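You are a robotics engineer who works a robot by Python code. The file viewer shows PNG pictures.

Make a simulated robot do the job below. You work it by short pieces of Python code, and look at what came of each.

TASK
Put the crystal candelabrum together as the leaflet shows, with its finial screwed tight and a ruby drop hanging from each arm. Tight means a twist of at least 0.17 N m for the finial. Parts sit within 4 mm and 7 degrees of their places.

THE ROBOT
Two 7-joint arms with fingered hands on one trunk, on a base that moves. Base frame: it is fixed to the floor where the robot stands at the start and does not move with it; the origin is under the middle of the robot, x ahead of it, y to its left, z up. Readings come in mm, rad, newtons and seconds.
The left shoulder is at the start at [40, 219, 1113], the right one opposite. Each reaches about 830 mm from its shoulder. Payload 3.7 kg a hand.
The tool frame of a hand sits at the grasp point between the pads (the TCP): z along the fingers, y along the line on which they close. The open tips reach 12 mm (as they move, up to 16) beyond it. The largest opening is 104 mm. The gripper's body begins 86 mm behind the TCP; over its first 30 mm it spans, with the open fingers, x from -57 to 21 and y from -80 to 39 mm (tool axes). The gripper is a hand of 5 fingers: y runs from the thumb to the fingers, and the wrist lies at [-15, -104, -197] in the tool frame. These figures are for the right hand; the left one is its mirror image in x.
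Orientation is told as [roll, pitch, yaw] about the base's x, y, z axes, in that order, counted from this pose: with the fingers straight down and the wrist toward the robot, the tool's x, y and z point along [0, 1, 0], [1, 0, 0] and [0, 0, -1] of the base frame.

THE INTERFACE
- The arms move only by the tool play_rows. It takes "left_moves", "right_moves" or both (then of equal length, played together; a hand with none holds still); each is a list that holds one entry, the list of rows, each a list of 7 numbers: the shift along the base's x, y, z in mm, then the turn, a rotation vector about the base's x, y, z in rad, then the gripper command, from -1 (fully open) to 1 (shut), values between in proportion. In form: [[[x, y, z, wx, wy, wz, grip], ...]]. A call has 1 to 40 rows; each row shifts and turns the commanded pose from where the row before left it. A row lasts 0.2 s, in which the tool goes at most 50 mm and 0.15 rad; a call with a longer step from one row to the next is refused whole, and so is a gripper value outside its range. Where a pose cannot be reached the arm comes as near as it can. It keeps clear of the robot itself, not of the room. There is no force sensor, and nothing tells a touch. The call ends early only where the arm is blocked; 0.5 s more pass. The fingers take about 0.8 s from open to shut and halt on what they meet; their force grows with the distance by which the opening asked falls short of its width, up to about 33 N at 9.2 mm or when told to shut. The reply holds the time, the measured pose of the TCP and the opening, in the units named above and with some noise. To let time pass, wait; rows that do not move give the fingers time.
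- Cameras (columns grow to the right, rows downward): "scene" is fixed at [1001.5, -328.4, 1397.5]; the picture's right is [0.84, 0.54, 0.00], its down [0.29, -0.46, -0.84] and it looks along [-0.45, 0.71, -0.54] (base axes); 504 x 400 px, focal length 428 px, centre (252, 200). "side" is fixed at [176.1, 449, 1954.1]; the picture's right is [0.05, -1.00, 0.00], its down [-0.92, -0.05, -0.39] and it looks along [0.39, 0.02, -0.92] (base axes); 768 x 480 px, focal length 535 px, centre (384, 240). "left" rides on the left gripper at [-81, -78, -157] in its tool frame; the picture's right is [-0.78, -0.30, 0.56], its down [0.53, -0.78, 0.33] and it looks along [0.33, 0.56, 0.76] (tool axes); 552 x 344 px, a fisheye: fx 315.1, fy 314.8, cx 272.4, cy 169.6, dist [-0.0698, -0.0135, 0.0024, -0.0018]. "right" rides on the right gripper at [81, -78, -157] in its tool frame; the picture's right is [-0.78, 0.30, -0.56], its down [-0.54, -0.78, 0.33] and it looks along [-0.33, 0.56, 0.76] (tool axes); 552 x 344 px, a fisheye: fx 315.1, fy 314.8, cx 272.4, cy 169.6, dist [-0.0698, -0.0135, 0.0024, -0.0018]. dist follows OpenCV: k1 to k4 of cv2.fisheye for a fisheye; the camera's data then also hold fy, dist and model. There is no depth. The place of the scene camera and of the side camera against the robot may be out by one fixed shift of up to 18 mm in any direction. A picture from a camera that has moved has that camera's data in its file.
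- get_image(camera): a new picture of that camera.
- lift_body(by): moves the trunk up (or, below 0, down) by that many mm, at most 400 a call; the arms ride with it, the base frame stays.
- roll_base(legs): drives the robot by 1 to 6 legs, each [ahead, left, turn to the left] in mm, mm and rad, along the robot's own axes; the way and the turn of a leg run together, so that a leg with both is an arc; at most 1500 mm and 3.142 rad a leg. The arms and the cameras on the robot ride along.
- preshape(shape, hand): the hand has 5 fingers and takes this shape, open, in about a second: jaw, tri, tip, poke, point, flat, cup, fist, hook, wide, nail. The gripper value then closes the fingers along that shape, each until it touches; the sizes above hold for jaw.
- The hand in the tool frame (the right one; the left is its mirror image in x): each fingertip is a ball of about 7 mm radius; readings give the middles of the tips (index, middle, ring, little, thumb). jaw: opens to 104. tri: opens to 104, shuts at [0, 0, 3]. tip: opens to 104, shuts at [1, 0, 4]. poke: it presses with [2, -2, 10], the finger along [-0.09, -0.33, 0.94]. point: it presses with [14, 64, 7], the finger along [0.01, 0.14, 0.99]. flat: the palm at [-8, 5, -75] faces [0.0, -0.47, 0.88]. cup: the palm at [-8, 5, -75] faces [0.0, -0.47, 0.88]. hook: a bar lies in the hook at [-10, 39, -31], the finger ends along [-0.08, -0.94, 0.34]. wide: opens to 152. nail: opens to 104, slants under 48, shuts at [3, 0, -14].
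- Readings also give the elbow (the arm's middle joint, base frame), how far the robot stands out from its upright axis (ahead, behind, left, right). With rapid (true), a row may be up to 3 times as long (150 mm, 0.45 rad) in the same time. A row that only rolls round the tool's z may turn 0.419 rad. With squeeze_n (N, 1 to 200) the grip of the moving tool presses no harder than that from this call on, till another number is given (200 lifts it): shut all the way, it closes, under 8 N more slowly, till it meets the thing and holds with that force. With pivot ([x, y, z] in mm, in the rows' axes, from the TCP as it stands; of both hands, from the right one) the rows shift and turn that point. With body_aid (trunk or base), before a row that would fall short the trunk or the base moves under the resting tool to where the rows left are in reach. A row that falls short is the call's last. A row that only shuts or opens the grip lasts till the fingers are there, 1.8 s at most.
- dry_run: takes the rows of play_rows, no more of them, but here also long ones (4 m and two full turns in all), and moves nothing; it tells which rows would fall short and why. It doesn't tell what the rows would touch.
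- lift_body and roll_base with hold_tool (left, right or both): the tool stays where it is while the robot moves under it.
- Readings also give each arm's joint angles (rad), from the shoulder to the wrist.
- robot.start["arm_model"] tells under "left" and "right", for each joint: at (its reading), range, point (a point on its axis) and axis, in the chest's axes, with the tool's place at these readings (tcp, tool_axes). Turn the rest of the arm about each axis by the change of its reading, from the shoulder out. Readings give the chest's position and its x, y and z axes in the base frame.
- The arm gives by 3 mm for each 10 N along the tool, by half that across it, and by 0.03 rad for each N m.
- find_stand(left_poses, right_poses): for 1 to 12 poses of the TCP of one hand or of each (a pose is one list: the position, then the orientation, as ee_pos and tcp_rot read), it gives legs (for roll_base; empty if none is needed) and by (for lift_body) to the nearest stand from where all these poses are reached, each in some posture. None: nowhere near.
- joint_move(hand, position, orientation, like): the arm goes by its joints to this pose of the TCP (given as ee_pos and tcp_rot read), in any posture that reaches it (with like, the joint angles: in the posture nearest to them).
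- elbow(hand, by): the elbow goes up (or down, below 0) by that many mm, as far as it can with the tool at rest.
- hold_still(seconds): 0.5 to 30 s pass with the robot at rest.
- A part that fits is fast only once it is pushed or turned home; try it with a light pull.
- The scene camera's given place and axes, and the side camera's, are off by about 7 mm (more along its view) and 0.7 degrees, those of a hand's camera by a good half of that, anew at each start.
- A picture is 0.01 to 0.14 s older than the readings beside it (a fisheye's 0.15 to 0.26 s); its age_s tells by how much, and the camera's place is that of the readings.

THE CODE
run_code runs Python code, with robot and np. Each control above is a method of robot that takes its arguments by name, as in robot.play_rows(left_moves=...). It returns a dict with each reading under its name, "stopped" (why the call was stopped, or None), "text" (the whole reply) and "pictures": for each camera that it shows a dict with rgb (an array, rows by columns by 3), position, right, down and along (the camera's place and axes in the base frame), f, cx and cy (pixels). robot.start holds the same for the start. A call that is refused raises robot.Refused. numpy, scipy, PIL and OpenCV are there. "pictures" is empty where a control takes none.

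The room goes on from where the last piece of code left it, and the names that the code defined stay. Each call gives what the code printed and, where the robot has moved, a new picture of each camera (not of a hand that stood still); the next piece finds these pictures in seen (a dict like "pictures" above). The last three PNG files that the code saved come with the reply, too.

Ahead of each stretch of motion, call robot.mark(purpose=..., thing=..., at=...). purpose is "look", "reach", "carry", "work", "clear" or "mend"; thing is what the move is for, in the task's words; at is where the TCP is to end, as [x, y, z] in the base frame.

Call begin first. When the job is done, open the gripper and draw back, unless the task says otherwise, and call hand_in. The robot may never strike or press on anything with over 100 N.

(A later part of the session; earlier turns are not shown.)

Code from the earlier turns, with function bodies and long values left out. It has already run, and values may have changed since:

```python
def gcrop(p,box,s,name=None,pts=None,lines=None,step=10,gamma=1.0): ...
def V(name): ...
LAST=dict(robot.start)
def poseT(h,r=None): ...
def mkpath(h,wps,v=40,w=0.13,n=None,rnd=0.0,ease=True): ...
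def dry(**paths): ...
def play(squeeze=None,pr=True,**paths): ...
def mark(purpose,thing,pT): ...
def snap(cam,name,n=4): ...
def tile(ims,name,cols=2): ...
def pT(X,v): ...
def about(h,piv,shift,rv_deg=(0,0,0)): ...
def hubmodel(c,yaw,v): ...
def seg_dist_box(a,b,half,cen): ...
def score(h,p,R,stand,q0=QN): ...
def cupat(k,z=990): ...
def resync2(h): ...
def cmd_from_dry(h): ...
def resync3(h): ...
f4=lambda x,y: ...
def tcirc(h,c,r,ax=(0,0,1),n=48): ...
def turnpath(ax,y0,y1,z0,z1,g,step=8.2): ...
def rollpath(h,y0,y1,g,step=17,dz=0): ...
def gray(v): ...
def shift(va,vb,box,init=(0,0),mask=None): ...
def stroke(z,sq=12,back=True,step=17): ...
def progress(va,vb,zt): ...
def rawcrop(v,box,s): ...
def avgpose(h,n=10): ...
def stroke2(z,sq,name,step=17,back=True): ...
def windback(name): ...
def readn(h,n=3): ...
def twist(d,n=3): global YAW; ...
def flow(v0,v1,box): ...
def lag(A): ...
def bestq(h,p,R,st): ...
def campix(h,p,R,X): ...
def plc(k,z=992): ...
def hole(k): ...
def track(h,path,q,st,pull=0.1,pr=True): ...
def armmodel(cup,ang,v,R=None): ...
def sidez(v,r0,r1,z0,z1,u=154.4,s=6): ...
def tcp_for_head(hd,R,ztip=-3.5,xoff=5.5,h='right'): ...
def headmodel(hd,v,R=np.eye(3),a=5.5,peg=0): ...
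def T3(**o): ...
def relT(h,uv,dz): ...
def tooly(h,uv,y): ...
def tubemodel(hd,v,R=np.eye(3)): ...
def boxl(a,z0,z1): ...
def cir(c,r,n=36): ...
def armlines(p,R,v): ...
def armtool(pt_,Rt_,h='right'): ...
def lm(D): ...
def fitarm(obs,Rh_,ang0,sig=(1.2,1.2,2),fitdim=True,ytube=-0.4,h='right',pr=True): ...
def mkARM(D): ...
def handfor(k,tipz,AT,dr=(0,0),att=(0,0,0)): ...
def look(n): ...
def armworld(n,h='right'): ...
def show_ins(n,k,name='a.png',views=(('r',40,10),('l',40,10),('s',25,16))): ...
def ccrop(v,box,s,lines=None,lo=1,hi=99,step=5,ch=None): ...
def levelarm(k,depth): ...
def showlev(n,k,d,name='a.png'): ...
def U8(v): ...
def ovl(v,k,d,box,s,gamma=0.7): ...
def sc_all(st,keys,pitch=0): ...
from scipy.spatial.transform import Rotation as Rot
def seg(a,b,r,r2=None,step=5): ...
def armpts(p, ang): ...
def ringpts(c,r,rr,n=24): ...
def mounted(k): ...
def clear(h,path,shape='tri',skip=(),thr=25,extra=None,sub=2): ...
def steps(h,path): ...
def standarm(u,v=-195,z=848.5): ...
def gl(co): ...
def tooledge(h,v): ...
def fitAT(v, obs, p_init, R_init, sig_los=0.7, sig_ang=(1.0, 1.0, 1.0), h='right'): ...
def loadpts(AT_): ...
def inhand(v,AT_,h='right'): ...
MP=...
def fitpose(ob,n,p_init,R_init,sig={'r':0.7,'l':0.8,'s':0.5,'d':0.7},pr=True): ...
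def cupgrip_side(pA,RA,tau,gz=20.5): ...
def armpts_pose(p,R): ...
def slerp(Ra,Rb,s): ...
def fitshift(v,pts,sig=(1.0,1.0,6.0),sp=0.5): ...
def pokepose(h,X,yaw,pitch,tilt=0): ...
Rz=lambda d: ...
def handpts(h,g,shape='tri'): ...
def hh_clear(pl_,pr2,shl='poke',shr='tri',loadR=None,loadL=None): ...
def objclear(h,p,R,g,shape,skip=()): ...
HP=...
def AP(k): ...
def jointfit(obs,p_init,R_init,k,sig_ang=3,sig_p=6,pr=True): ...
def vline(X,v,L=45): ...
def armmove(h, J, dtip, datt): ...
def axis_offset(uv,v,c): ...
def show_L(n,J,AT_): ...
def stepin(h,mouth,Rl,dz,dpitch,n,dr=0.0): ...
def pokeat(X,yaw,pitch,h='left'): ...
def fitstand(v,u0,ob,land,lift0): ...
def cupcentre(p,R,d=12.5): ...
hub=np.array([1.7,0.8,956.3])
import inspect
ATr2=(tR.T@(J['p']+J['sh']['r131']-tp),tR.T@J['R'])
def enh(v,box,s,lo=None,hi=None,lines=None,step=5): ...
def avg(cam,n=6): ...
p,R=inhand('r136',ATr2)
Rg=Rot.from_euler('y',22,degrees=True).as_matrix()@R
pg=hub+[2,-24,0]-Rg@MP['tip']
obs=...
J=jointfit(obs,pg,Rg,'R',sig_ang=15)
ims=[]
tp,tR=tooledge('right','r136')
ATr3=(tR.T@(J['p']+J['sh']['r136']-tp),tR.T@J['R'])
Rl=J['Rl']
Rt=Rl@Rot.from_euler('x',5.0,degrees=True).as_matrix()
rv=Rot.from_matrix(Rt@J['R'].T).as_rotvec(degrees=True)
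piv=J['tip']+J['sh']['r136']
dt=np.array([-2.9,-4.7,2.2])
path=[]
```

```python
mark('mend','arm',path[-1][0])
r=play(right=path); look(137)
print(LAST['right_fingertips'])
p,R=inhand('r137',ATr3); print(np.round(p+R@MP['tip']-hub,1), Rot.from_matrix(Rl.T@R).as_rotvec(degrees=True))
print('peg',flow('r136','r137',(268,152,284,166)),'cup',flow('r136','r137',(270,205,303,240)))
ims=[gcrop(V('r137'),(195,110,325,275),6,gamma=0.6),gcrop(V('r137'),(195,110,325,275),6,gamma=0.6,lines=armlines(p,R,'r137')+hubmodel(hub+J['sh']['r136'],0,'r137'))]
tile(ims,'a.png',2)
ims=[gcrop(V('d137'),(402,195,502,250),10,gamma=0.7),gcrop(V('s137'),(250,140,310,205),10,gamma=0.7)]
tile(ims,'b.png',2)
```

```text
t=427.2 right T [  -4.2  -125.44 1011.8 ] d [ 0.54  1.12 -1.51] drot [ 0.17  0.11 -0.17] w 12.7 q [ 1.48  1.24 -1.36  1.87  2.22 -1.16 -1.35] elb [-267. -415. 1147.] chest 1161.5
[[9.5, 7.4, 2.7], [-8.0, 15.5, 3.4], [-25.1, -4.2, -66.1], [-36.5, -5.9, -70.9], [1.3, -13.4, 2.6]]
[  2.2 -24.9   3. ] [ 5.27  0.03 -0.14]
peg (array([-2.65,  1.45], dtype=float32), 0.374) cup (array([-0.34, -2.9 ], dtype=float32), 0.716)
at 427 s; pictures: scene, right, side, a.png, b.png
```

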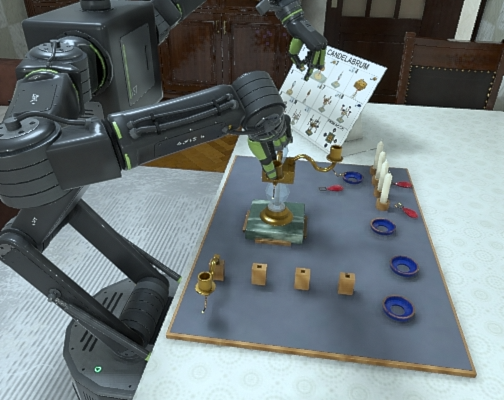

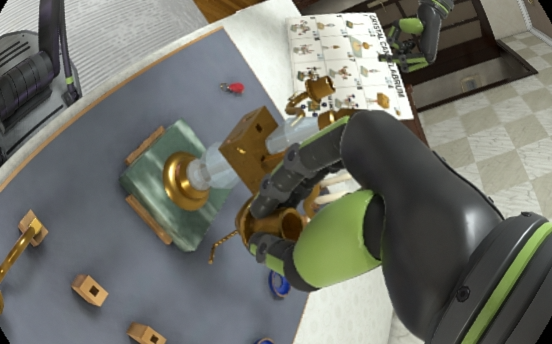

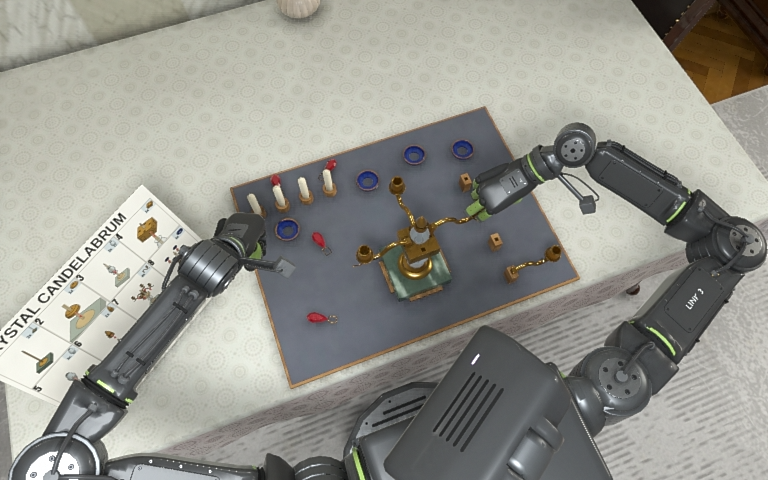

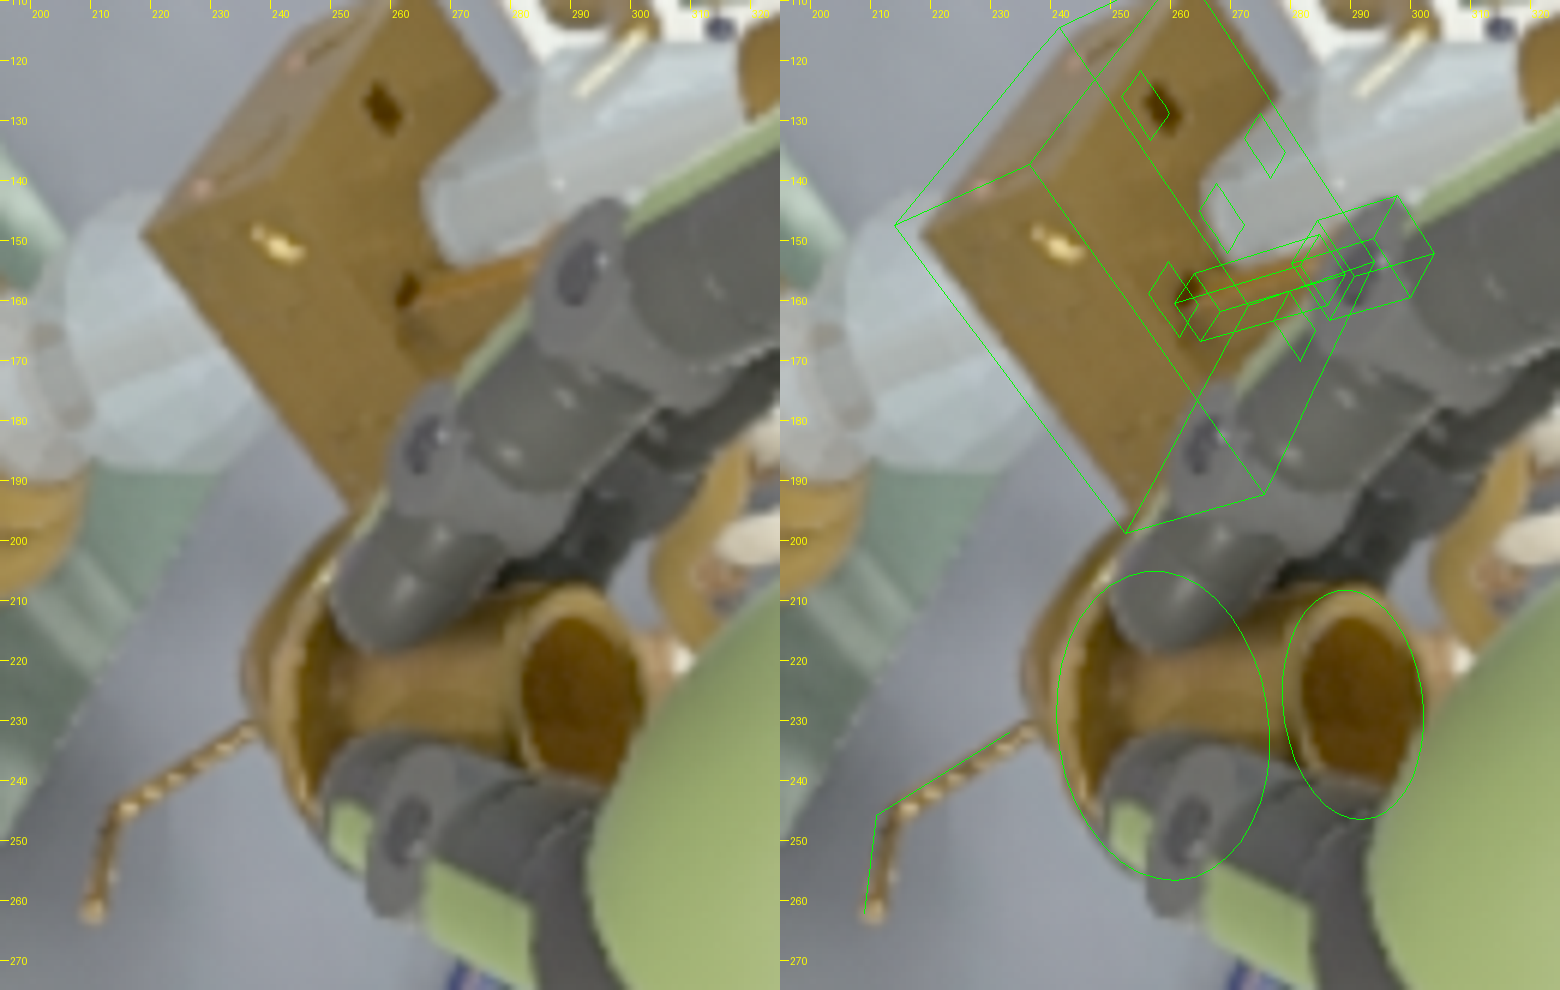

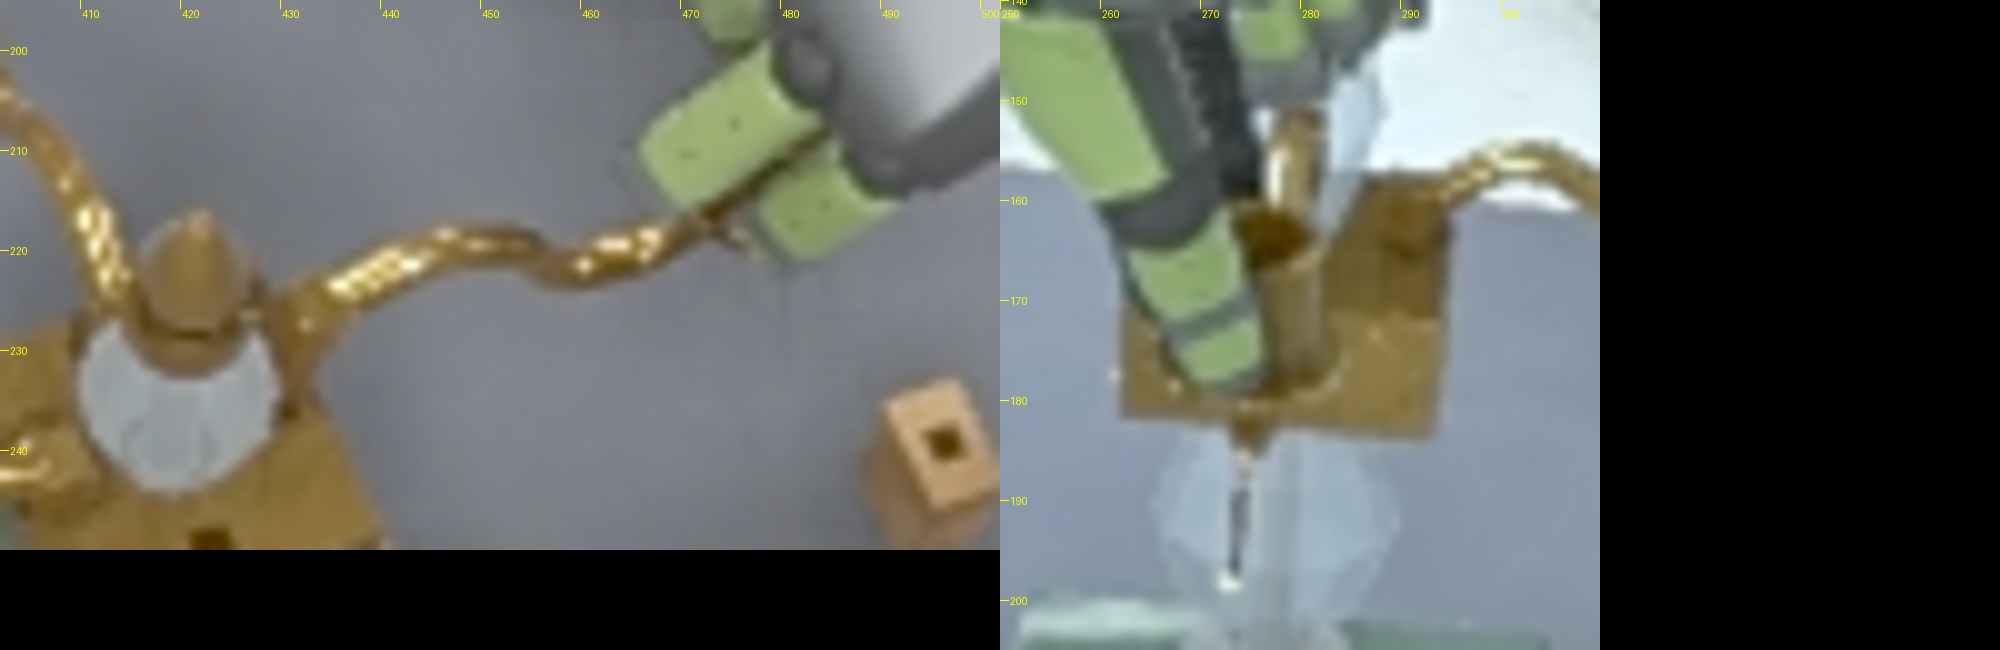

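```python
snap('right','r138',8); snap('side','d138',8); snap('scene','s138',8)
HP['bFR']=(34,-34,-30)
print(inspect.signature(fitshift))
sh=fitshift('r138',[(hub+HP['hN'],(258.8,128.0)),(hub+HP['bNR'],(218.0,149.0))]); print(sh)
box=(250,145,285,178)
ims=[enh('r138',box,24),gcrop(V('r138'),box,24,gamma=0.6,step=5,lines=hubmodel(hub+sh,0.3,'r138'))]
tile(ims,'a.png',2)
box=(412,212,452,246)
ims=[gcrop(V(v),box,20,gamma=0.7,step=5) for v in ('d131','d134','d135','d138')]
tile(ims,'b.png',2)
for v in ('r138','d138','s138'):
    X=hub+[0,-24,0]; print(v,[np.round(np.array(pT(X+d,v))-np.array(pT(X,v)),2) for d in np.eye(3)])
```

```text
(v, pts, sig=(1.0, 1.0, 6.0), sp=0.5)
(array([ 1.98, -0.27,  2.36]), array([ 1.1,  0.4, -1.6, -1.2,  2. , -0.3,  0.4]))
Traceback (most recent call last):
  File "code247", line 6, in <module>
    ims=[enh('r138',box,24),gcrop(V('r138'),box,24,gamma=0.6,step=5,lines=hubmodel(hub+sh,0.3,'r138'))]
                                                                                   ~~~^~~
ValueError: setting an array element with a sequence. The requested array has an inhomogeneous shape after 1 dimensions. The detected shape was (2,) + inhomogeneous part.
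at 427 s; pictures: none, as the robot has not moved
```

```python
sh=fitshift('r138',[(hub+HP['hN'],(258.8,128.0)),(hub+HP['bNR'],(218.0,149.0))],sig=(3,3,4))[0]; print(sh)
box=(250,145,285,178)
ims=[enh('r138',box,24),gcrop(V('r138'),box,24,gamma=0.6,step=5,lines=hubmodel(hub+sh,0.3,'r138'))]
tile(ims,'a.png',2)
box=(412,212,452,246)
ims=[gcrop(V(v),box,20,gamma=0.7,step=5) for v in ('d131','d134','d135','d138')]
tile(ims,'b.png',2)
for v in ('r138','d138','s138'):
    X=hub+[0,-24,0]; print(v,[np.round(np.array(pT(X+d,v))-np.array(pT(X,v)),2) for d in np.eye(3)])
```

```text
[2.76 1.38 0.99]
r138 [array([0.56, 0.8 ]), array([ 0.36, -0.6 ]), array([ 0.81, -0.29])]
d138 [array([-0.19, -0.42]), array([-0.45,  0.16]), array([ 0.04, -0.2 ])]
s138 [array([0.47, 0.04]), array([ 0.04, -0.22]), array([ 0.02, -0.42])]
at 427 s; pictures: a.png, b.png
```

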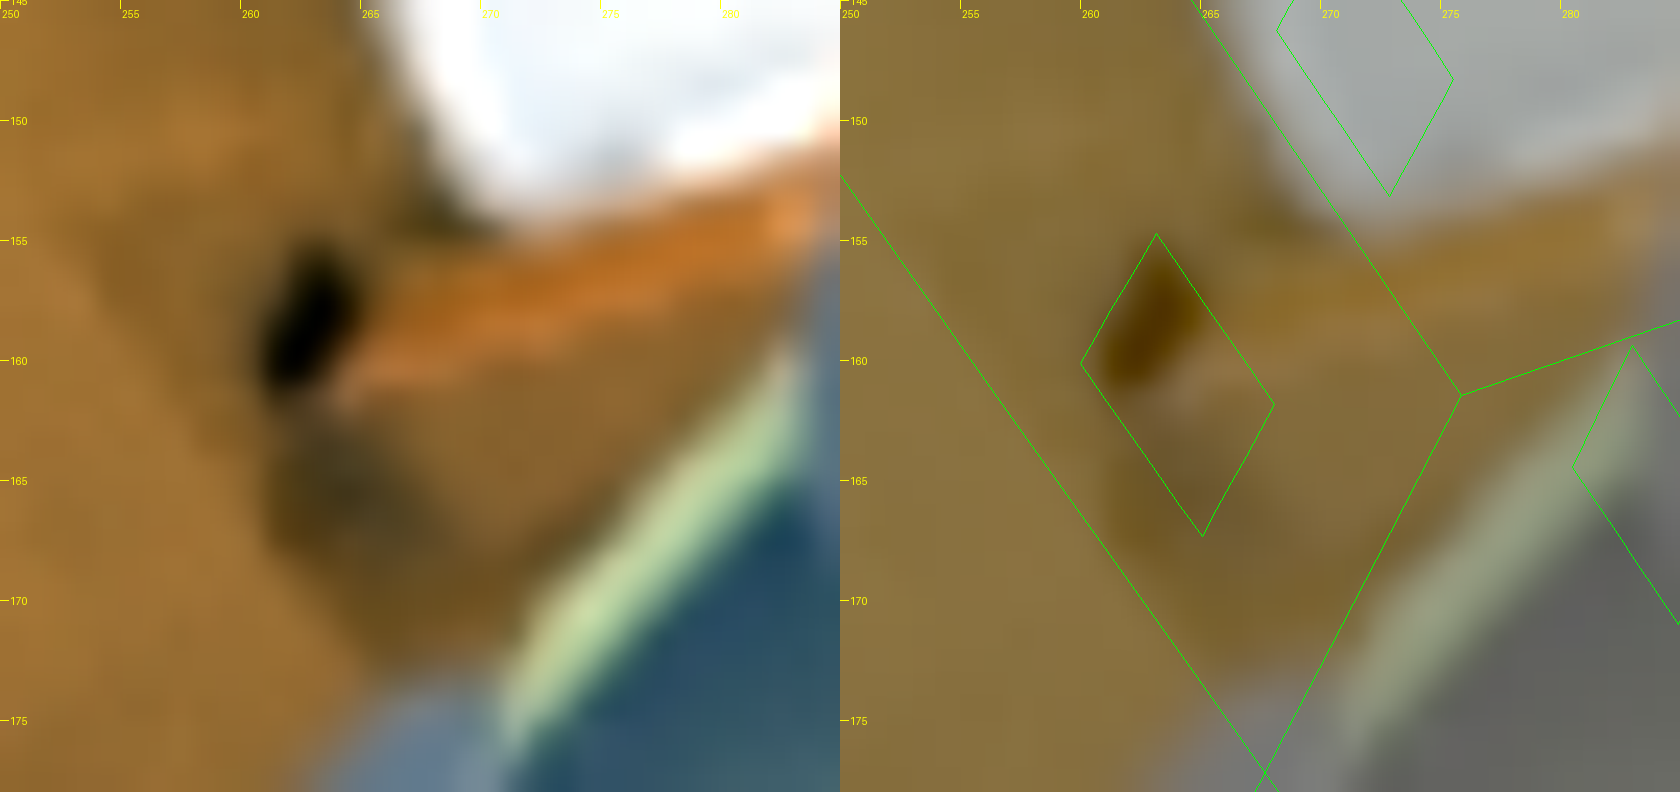

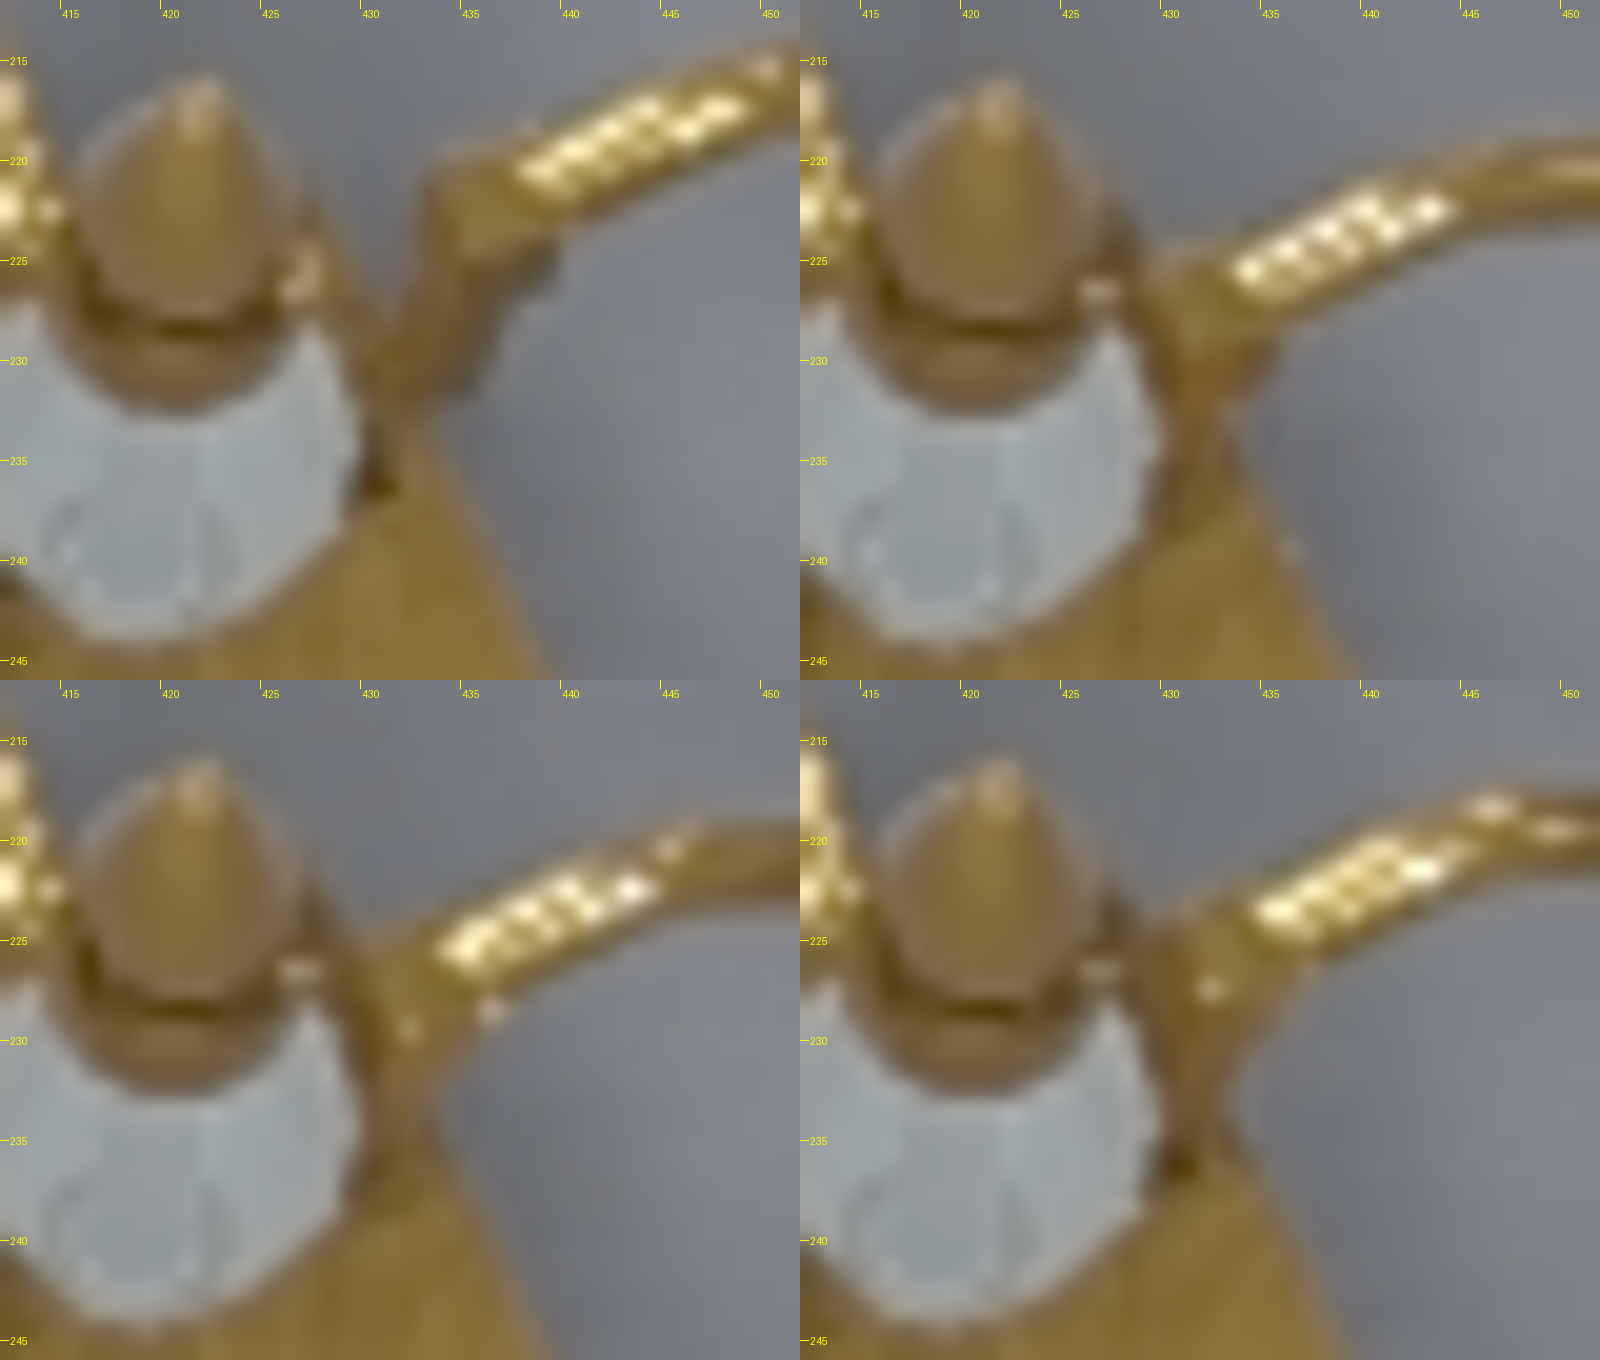

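```python
p,R=inhand('r138',ATr3)
obs={'r138':{'cup':(291.3,224.3,0.8),'hb':(212.7,244.7,1.8),'ht':(210.5,262,1.8),'p--':(262.5,162.3,0.6),'p-+':(265.5,156.9,0.6),'p+-':(267.3,168.7,1.0),'hN':(258.8,128.0,0.4),'hR':(264.1,161.0,0.5),'bNR':(218,149.0),'cNL':(267.3,108.5,3)},
     'd138':{'hN':(423.3,249.5,0.4),'cNL':(409.5,259.8),'cNR':(440,249),'cFL':(397,231),'head':(433.4,224.6,0.7),'t-+':(432.2,227.6,0.6)},
     's138':{'bNR':(261.8,181.8),'cFR':(294.5,172,0.8),'cup':(275.7,163.2,0.7),'ht':(272.8,197.8,0.7),'head':(279.8,151,1.2)}}
J=jointfit(obs,p,R,'R',sig_ang=3); J['n']=138
ims=[]
for v,box,s in (('r138',(195,120,325,275),6),('d138',(412,200,492,246),11),('s138',(250,140,310,205),10)):
    ims.append(gcrop(V(v),box,s,gamma=0.6,lines=armlines(J['p']+J['sh'][v],J['R'],v)))
tile(ims,'a.png',2)
```

```text
res [ 0.4  0.9 -0.2  0.2 -0.3 -0.7  0.1 -0.3  0.7  0.8 -0.3 -0.3  0.4  0.5 -0.4 -0.8 -1.  -0.8 -0.8 -1.2 -0.2  0.1  0.1 -0.4  1.  -1.4 -0.1 -0.4  0.   0.9 -0.5  1.3  0.3  0.1  0.1 -0.1 -1.  -0.3  0.  -0.1  0.3  0.5]
hub yaw 0.58 cam shifts {'r138': array([2.6, 2.2, 0.4]), 'd138': array([0.3, 0.8, 0.1]), 's138': array([ 1.4, -0.1, -0.3])}
tip-hole [ 2.2  -1.98  2.43] att (cup down+, roll, yaw) [ 5.   -0.87 -1.68] sd [0.67 0.77 0.7  0.29 0.7  0.42]
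at 427 s; pictures: a.png
```

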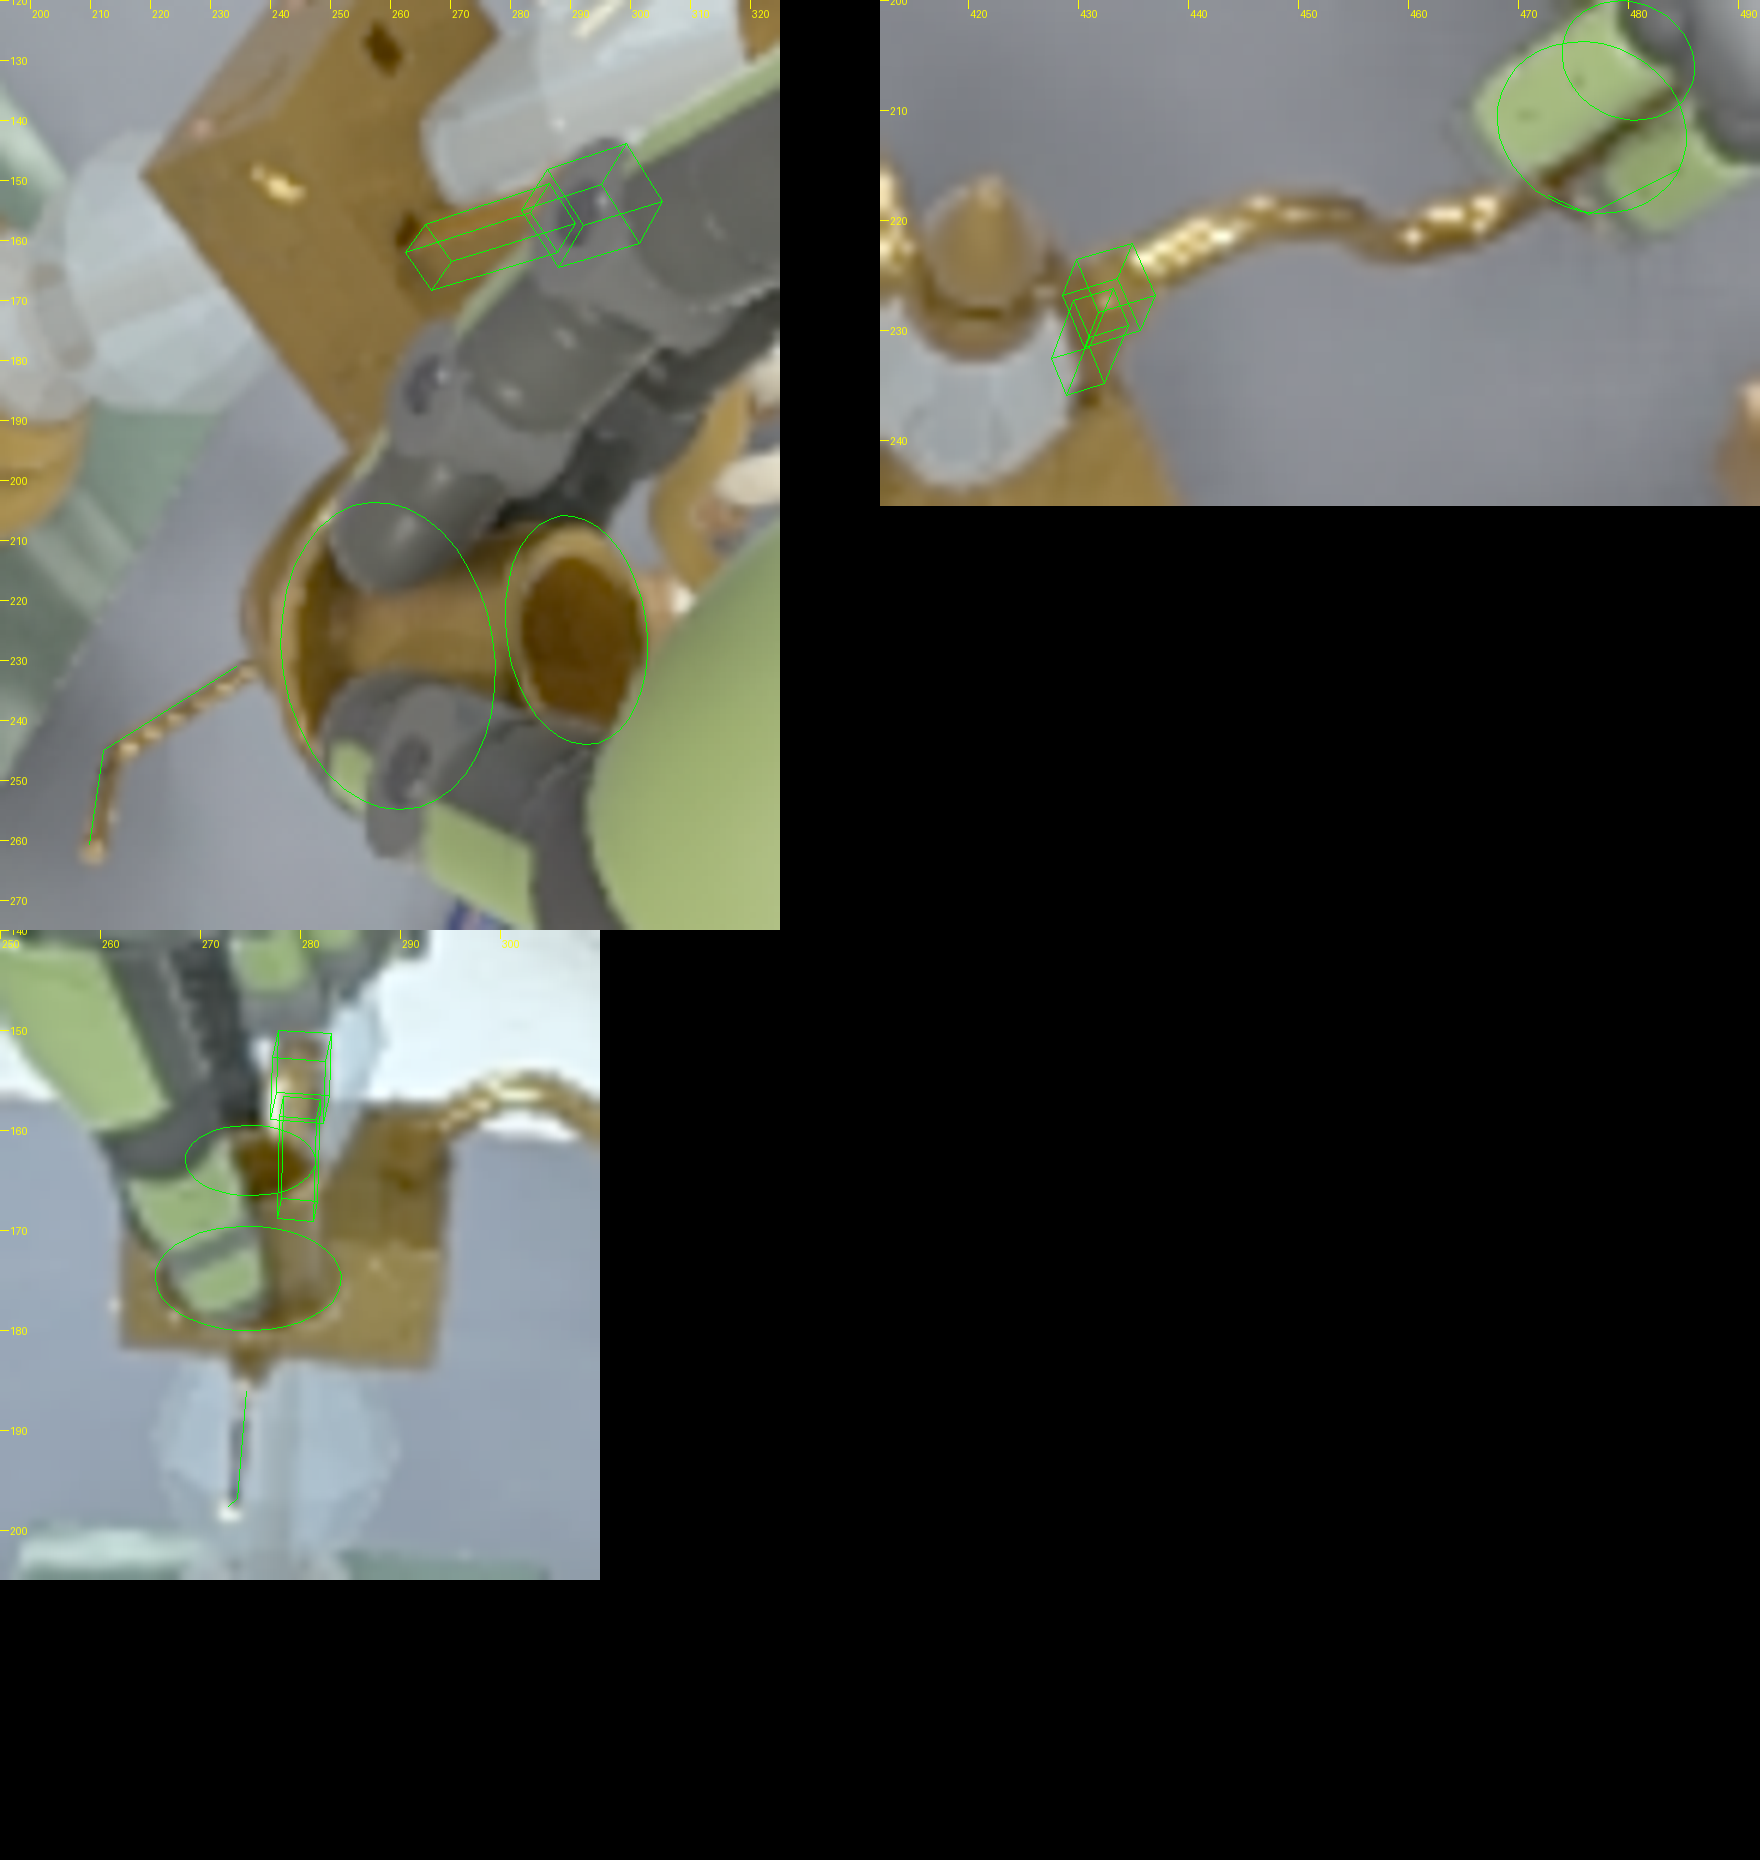

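```python
tp,tR=tooledge('right','r138'); ATr4=(tR.T@(J['p']+J['sh']['r138']-tp),tR.T@J['R']); J4=J
p1,R1=armmove('right',J,np.array([-2.2,1.5,-1.2]),(-0.8,0.5,1.7))
mark('mend','arm',p1)
r=play(right=mkpath('right',[(p1,R1,1.0)],n=3)); look(139)
print(LAST['right_fingertips'])
print('peg',flow('r138','r139',(268,152,282,166)),'cup',flow('r138','r139',(270,205,303,240)),'hook',flow('r138','r139',(204,228,234,268)),'hub',flow('r138','r139',(250,118,268,138)))
box=(250,145,285,178)
ims=[enh('r138',box,24),enh('r139',box,24)]
box=(412,212,452,246)
ims+=[gcrop(V(v),box,20,gamma=0.7,step=5) for v in ('d135','d139')]
tile(ims,'a.png',2)
```

```text
t=428.2 right T [  -2.6  -123.64 1012.6 ] d [ 0.79  0.93 -1.05] drot [ 0.25 -0.08 -0.1 ] w 12.7 q [ 1.48  1.21 -1.36  1.85  2.22 -1.19 -1.36] elb [-260. -413. 1147.] chest 1161.5
[[9.5, 7.4, 2.7], [-8.9, 16.1, 2.8], [-25.1, -4.2, -66.1], [-36.5, -5.9, -70.9], [1.3, -13.4, 2.6]]
peg (array([1.1 , 1.25], dtype=float32), 0.918) cup (array([1.46, 1.78], dtype=float32), 0.842) hook (array([-0.74, -1.33], dtype=float32), 0.853) hub (array([2.09, 1.54], dtype=float32), 0.986)
at 428 s; pictures: scene, side, a.png
```

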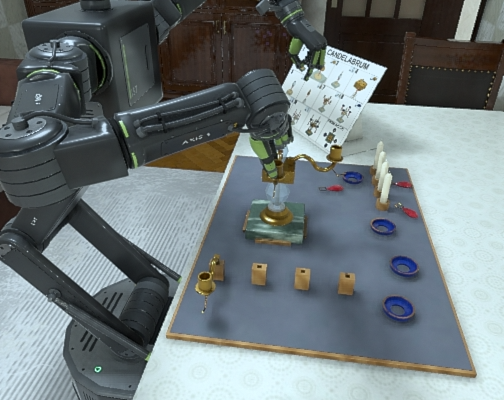

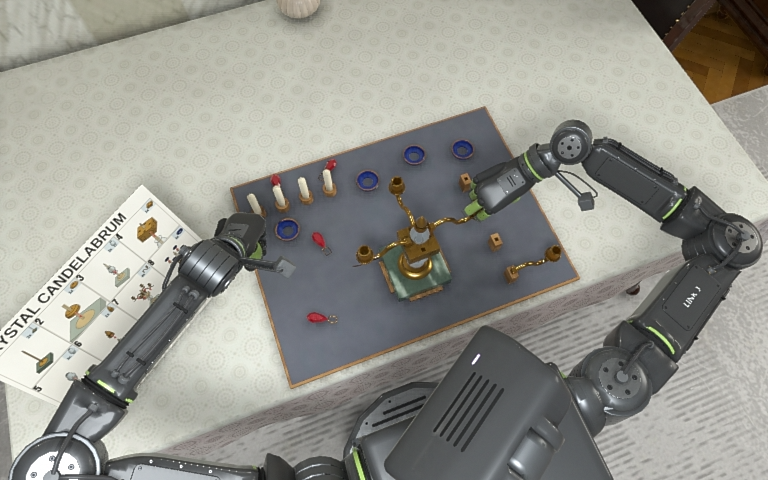

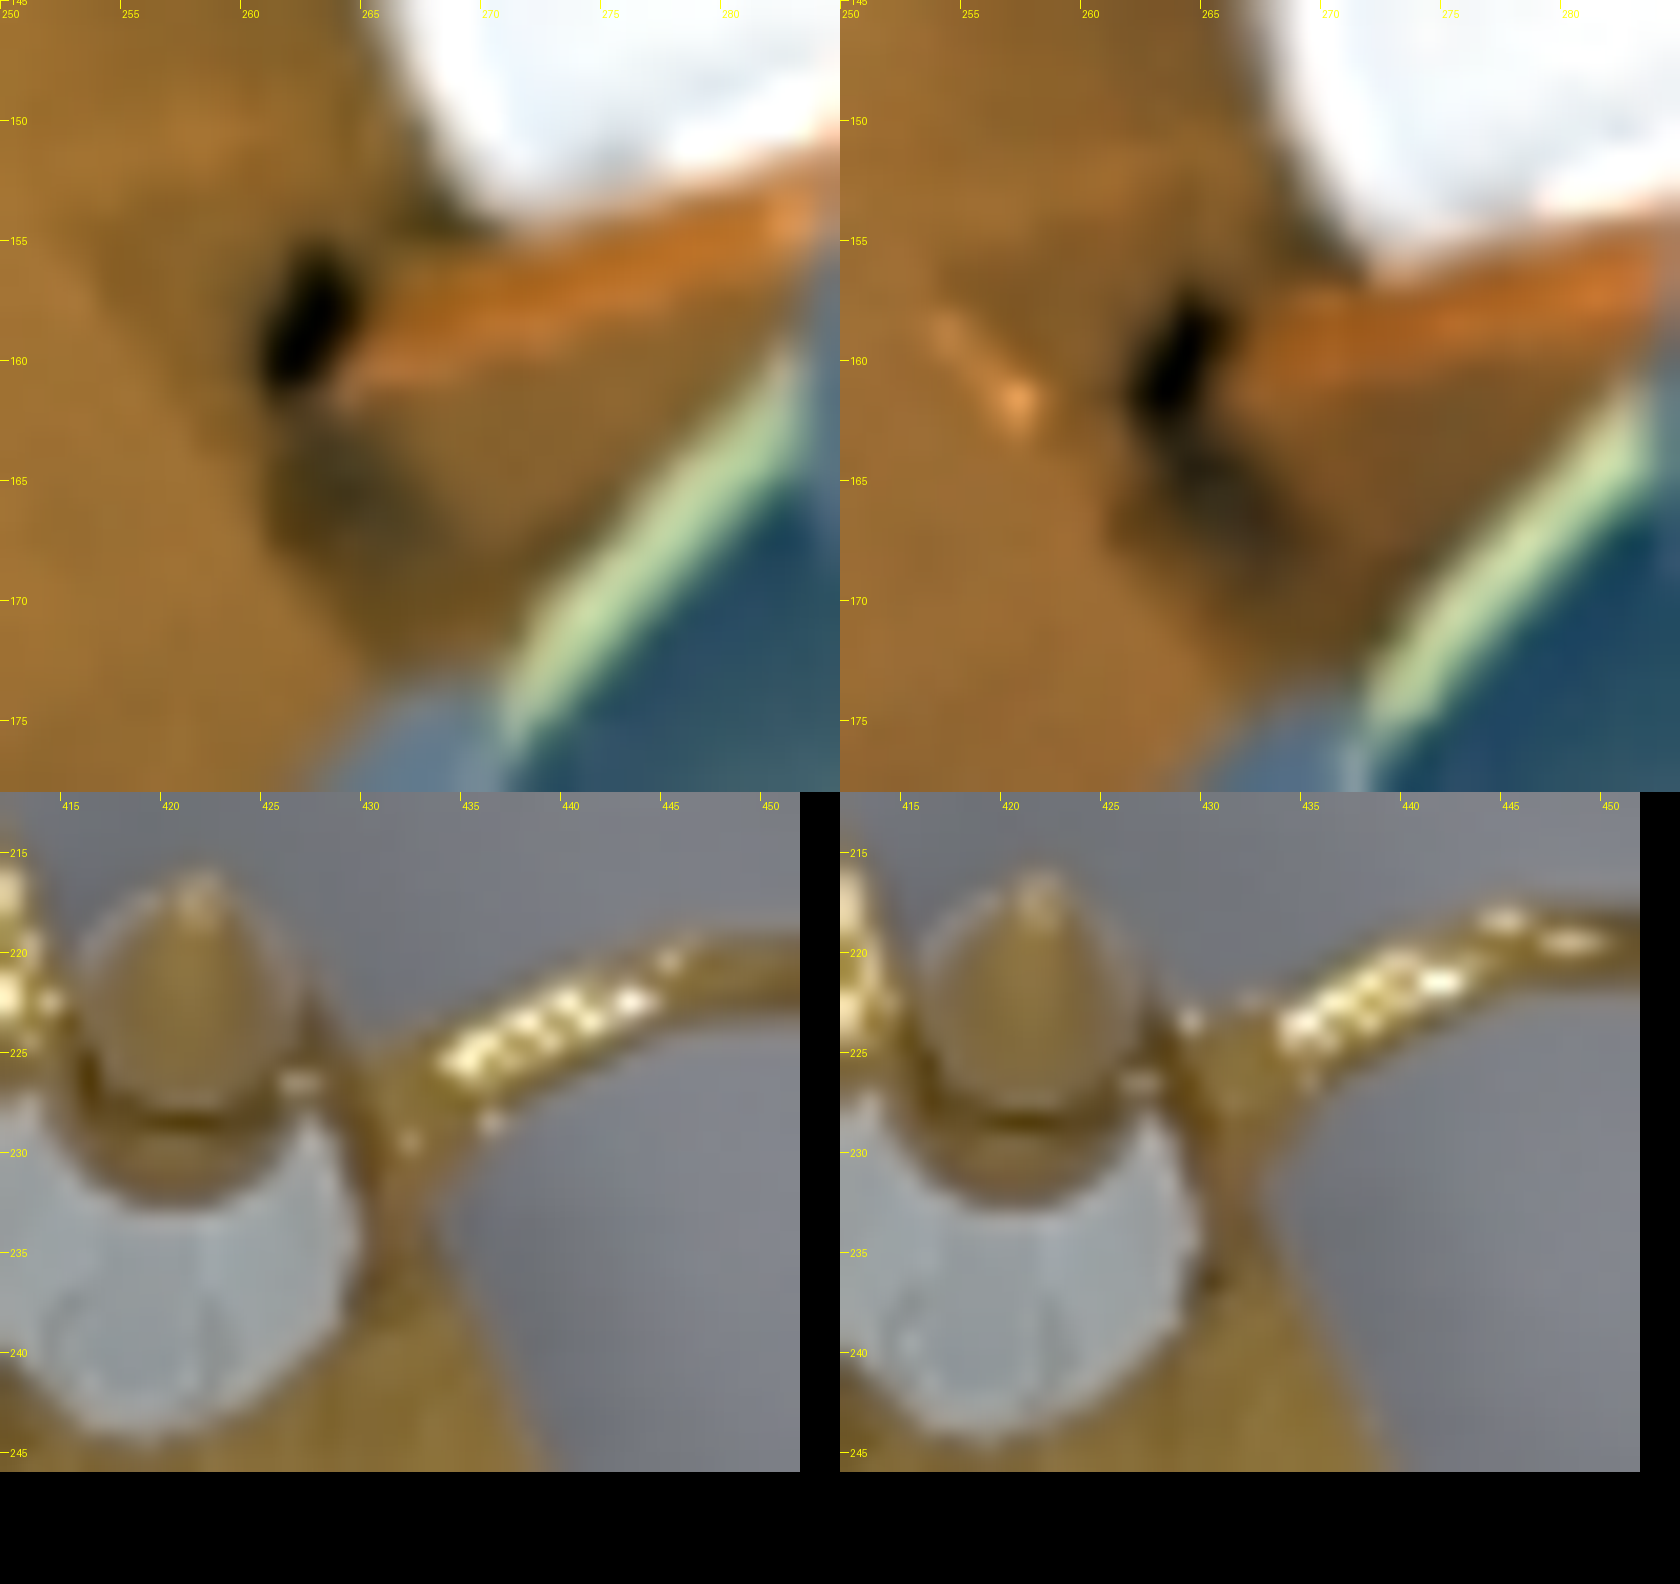

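```python
pc,Rc=poseT('right')[:2]
p1,R1=about('right',pc,np.array([-0.9,-0.9,0.0]),Rl@np.array([1.5,0,0]))[:2]
mark('mend','arm',p1)
r=play(right=mkpath('right',[(p1,R1,1.0)],n=3)); look(140)
print(LAST['right_fingertips'])
def rel(a,b):
    print('peg',flow(a,b,(268,152,282,166)),'cup',flow(a,b,(270,205,303,240)),'hook',flow(a,b,(204,228,234,268)),'hub',flow(a,b,(250,118,270,138)))
rel('r139','r140')
box=(250,145,285,178)
ims=[enh('r139',box,24),enh('r140',box,24)]
box=(412,212,452,246)
ims+=[gcrop(V(v),box,20,gamma=0.7,step=5) for v in ('d135','d140')]
tile(ims,'a.png',2)
```

```text
t=429.4 right T [  -3.11 -124.51 1012.8 ] d [ 1.18  0.99 -0.83] drot [-0.37 -0.04 -0.12] w 6.6 q [ 1.47  1.22 -1.36  1.84  2.24 -1.18 -1.38] elb [-262. -413. 1145.] chest 1161.5
[[6.5, 4.6, 3.4], [-7.7, 2.7, -1.1], [-25.1, -4.2, -66.1], [-36.5, -5.9, -70.9], [0.0, -2.5, -1.1]]
peg (array([0.14, 3.15], dtype=float32), 0.879) cup (array([-0.4 ,  7.31], dtype=float32), 0.428) hook (array([-1.61,  2.77], dtype=float32), 0.851) hub (array([-1.5 ,  1.39], dtype=float32), 0.882)
at 430 s; pictures: scene, right, side, a.png
```

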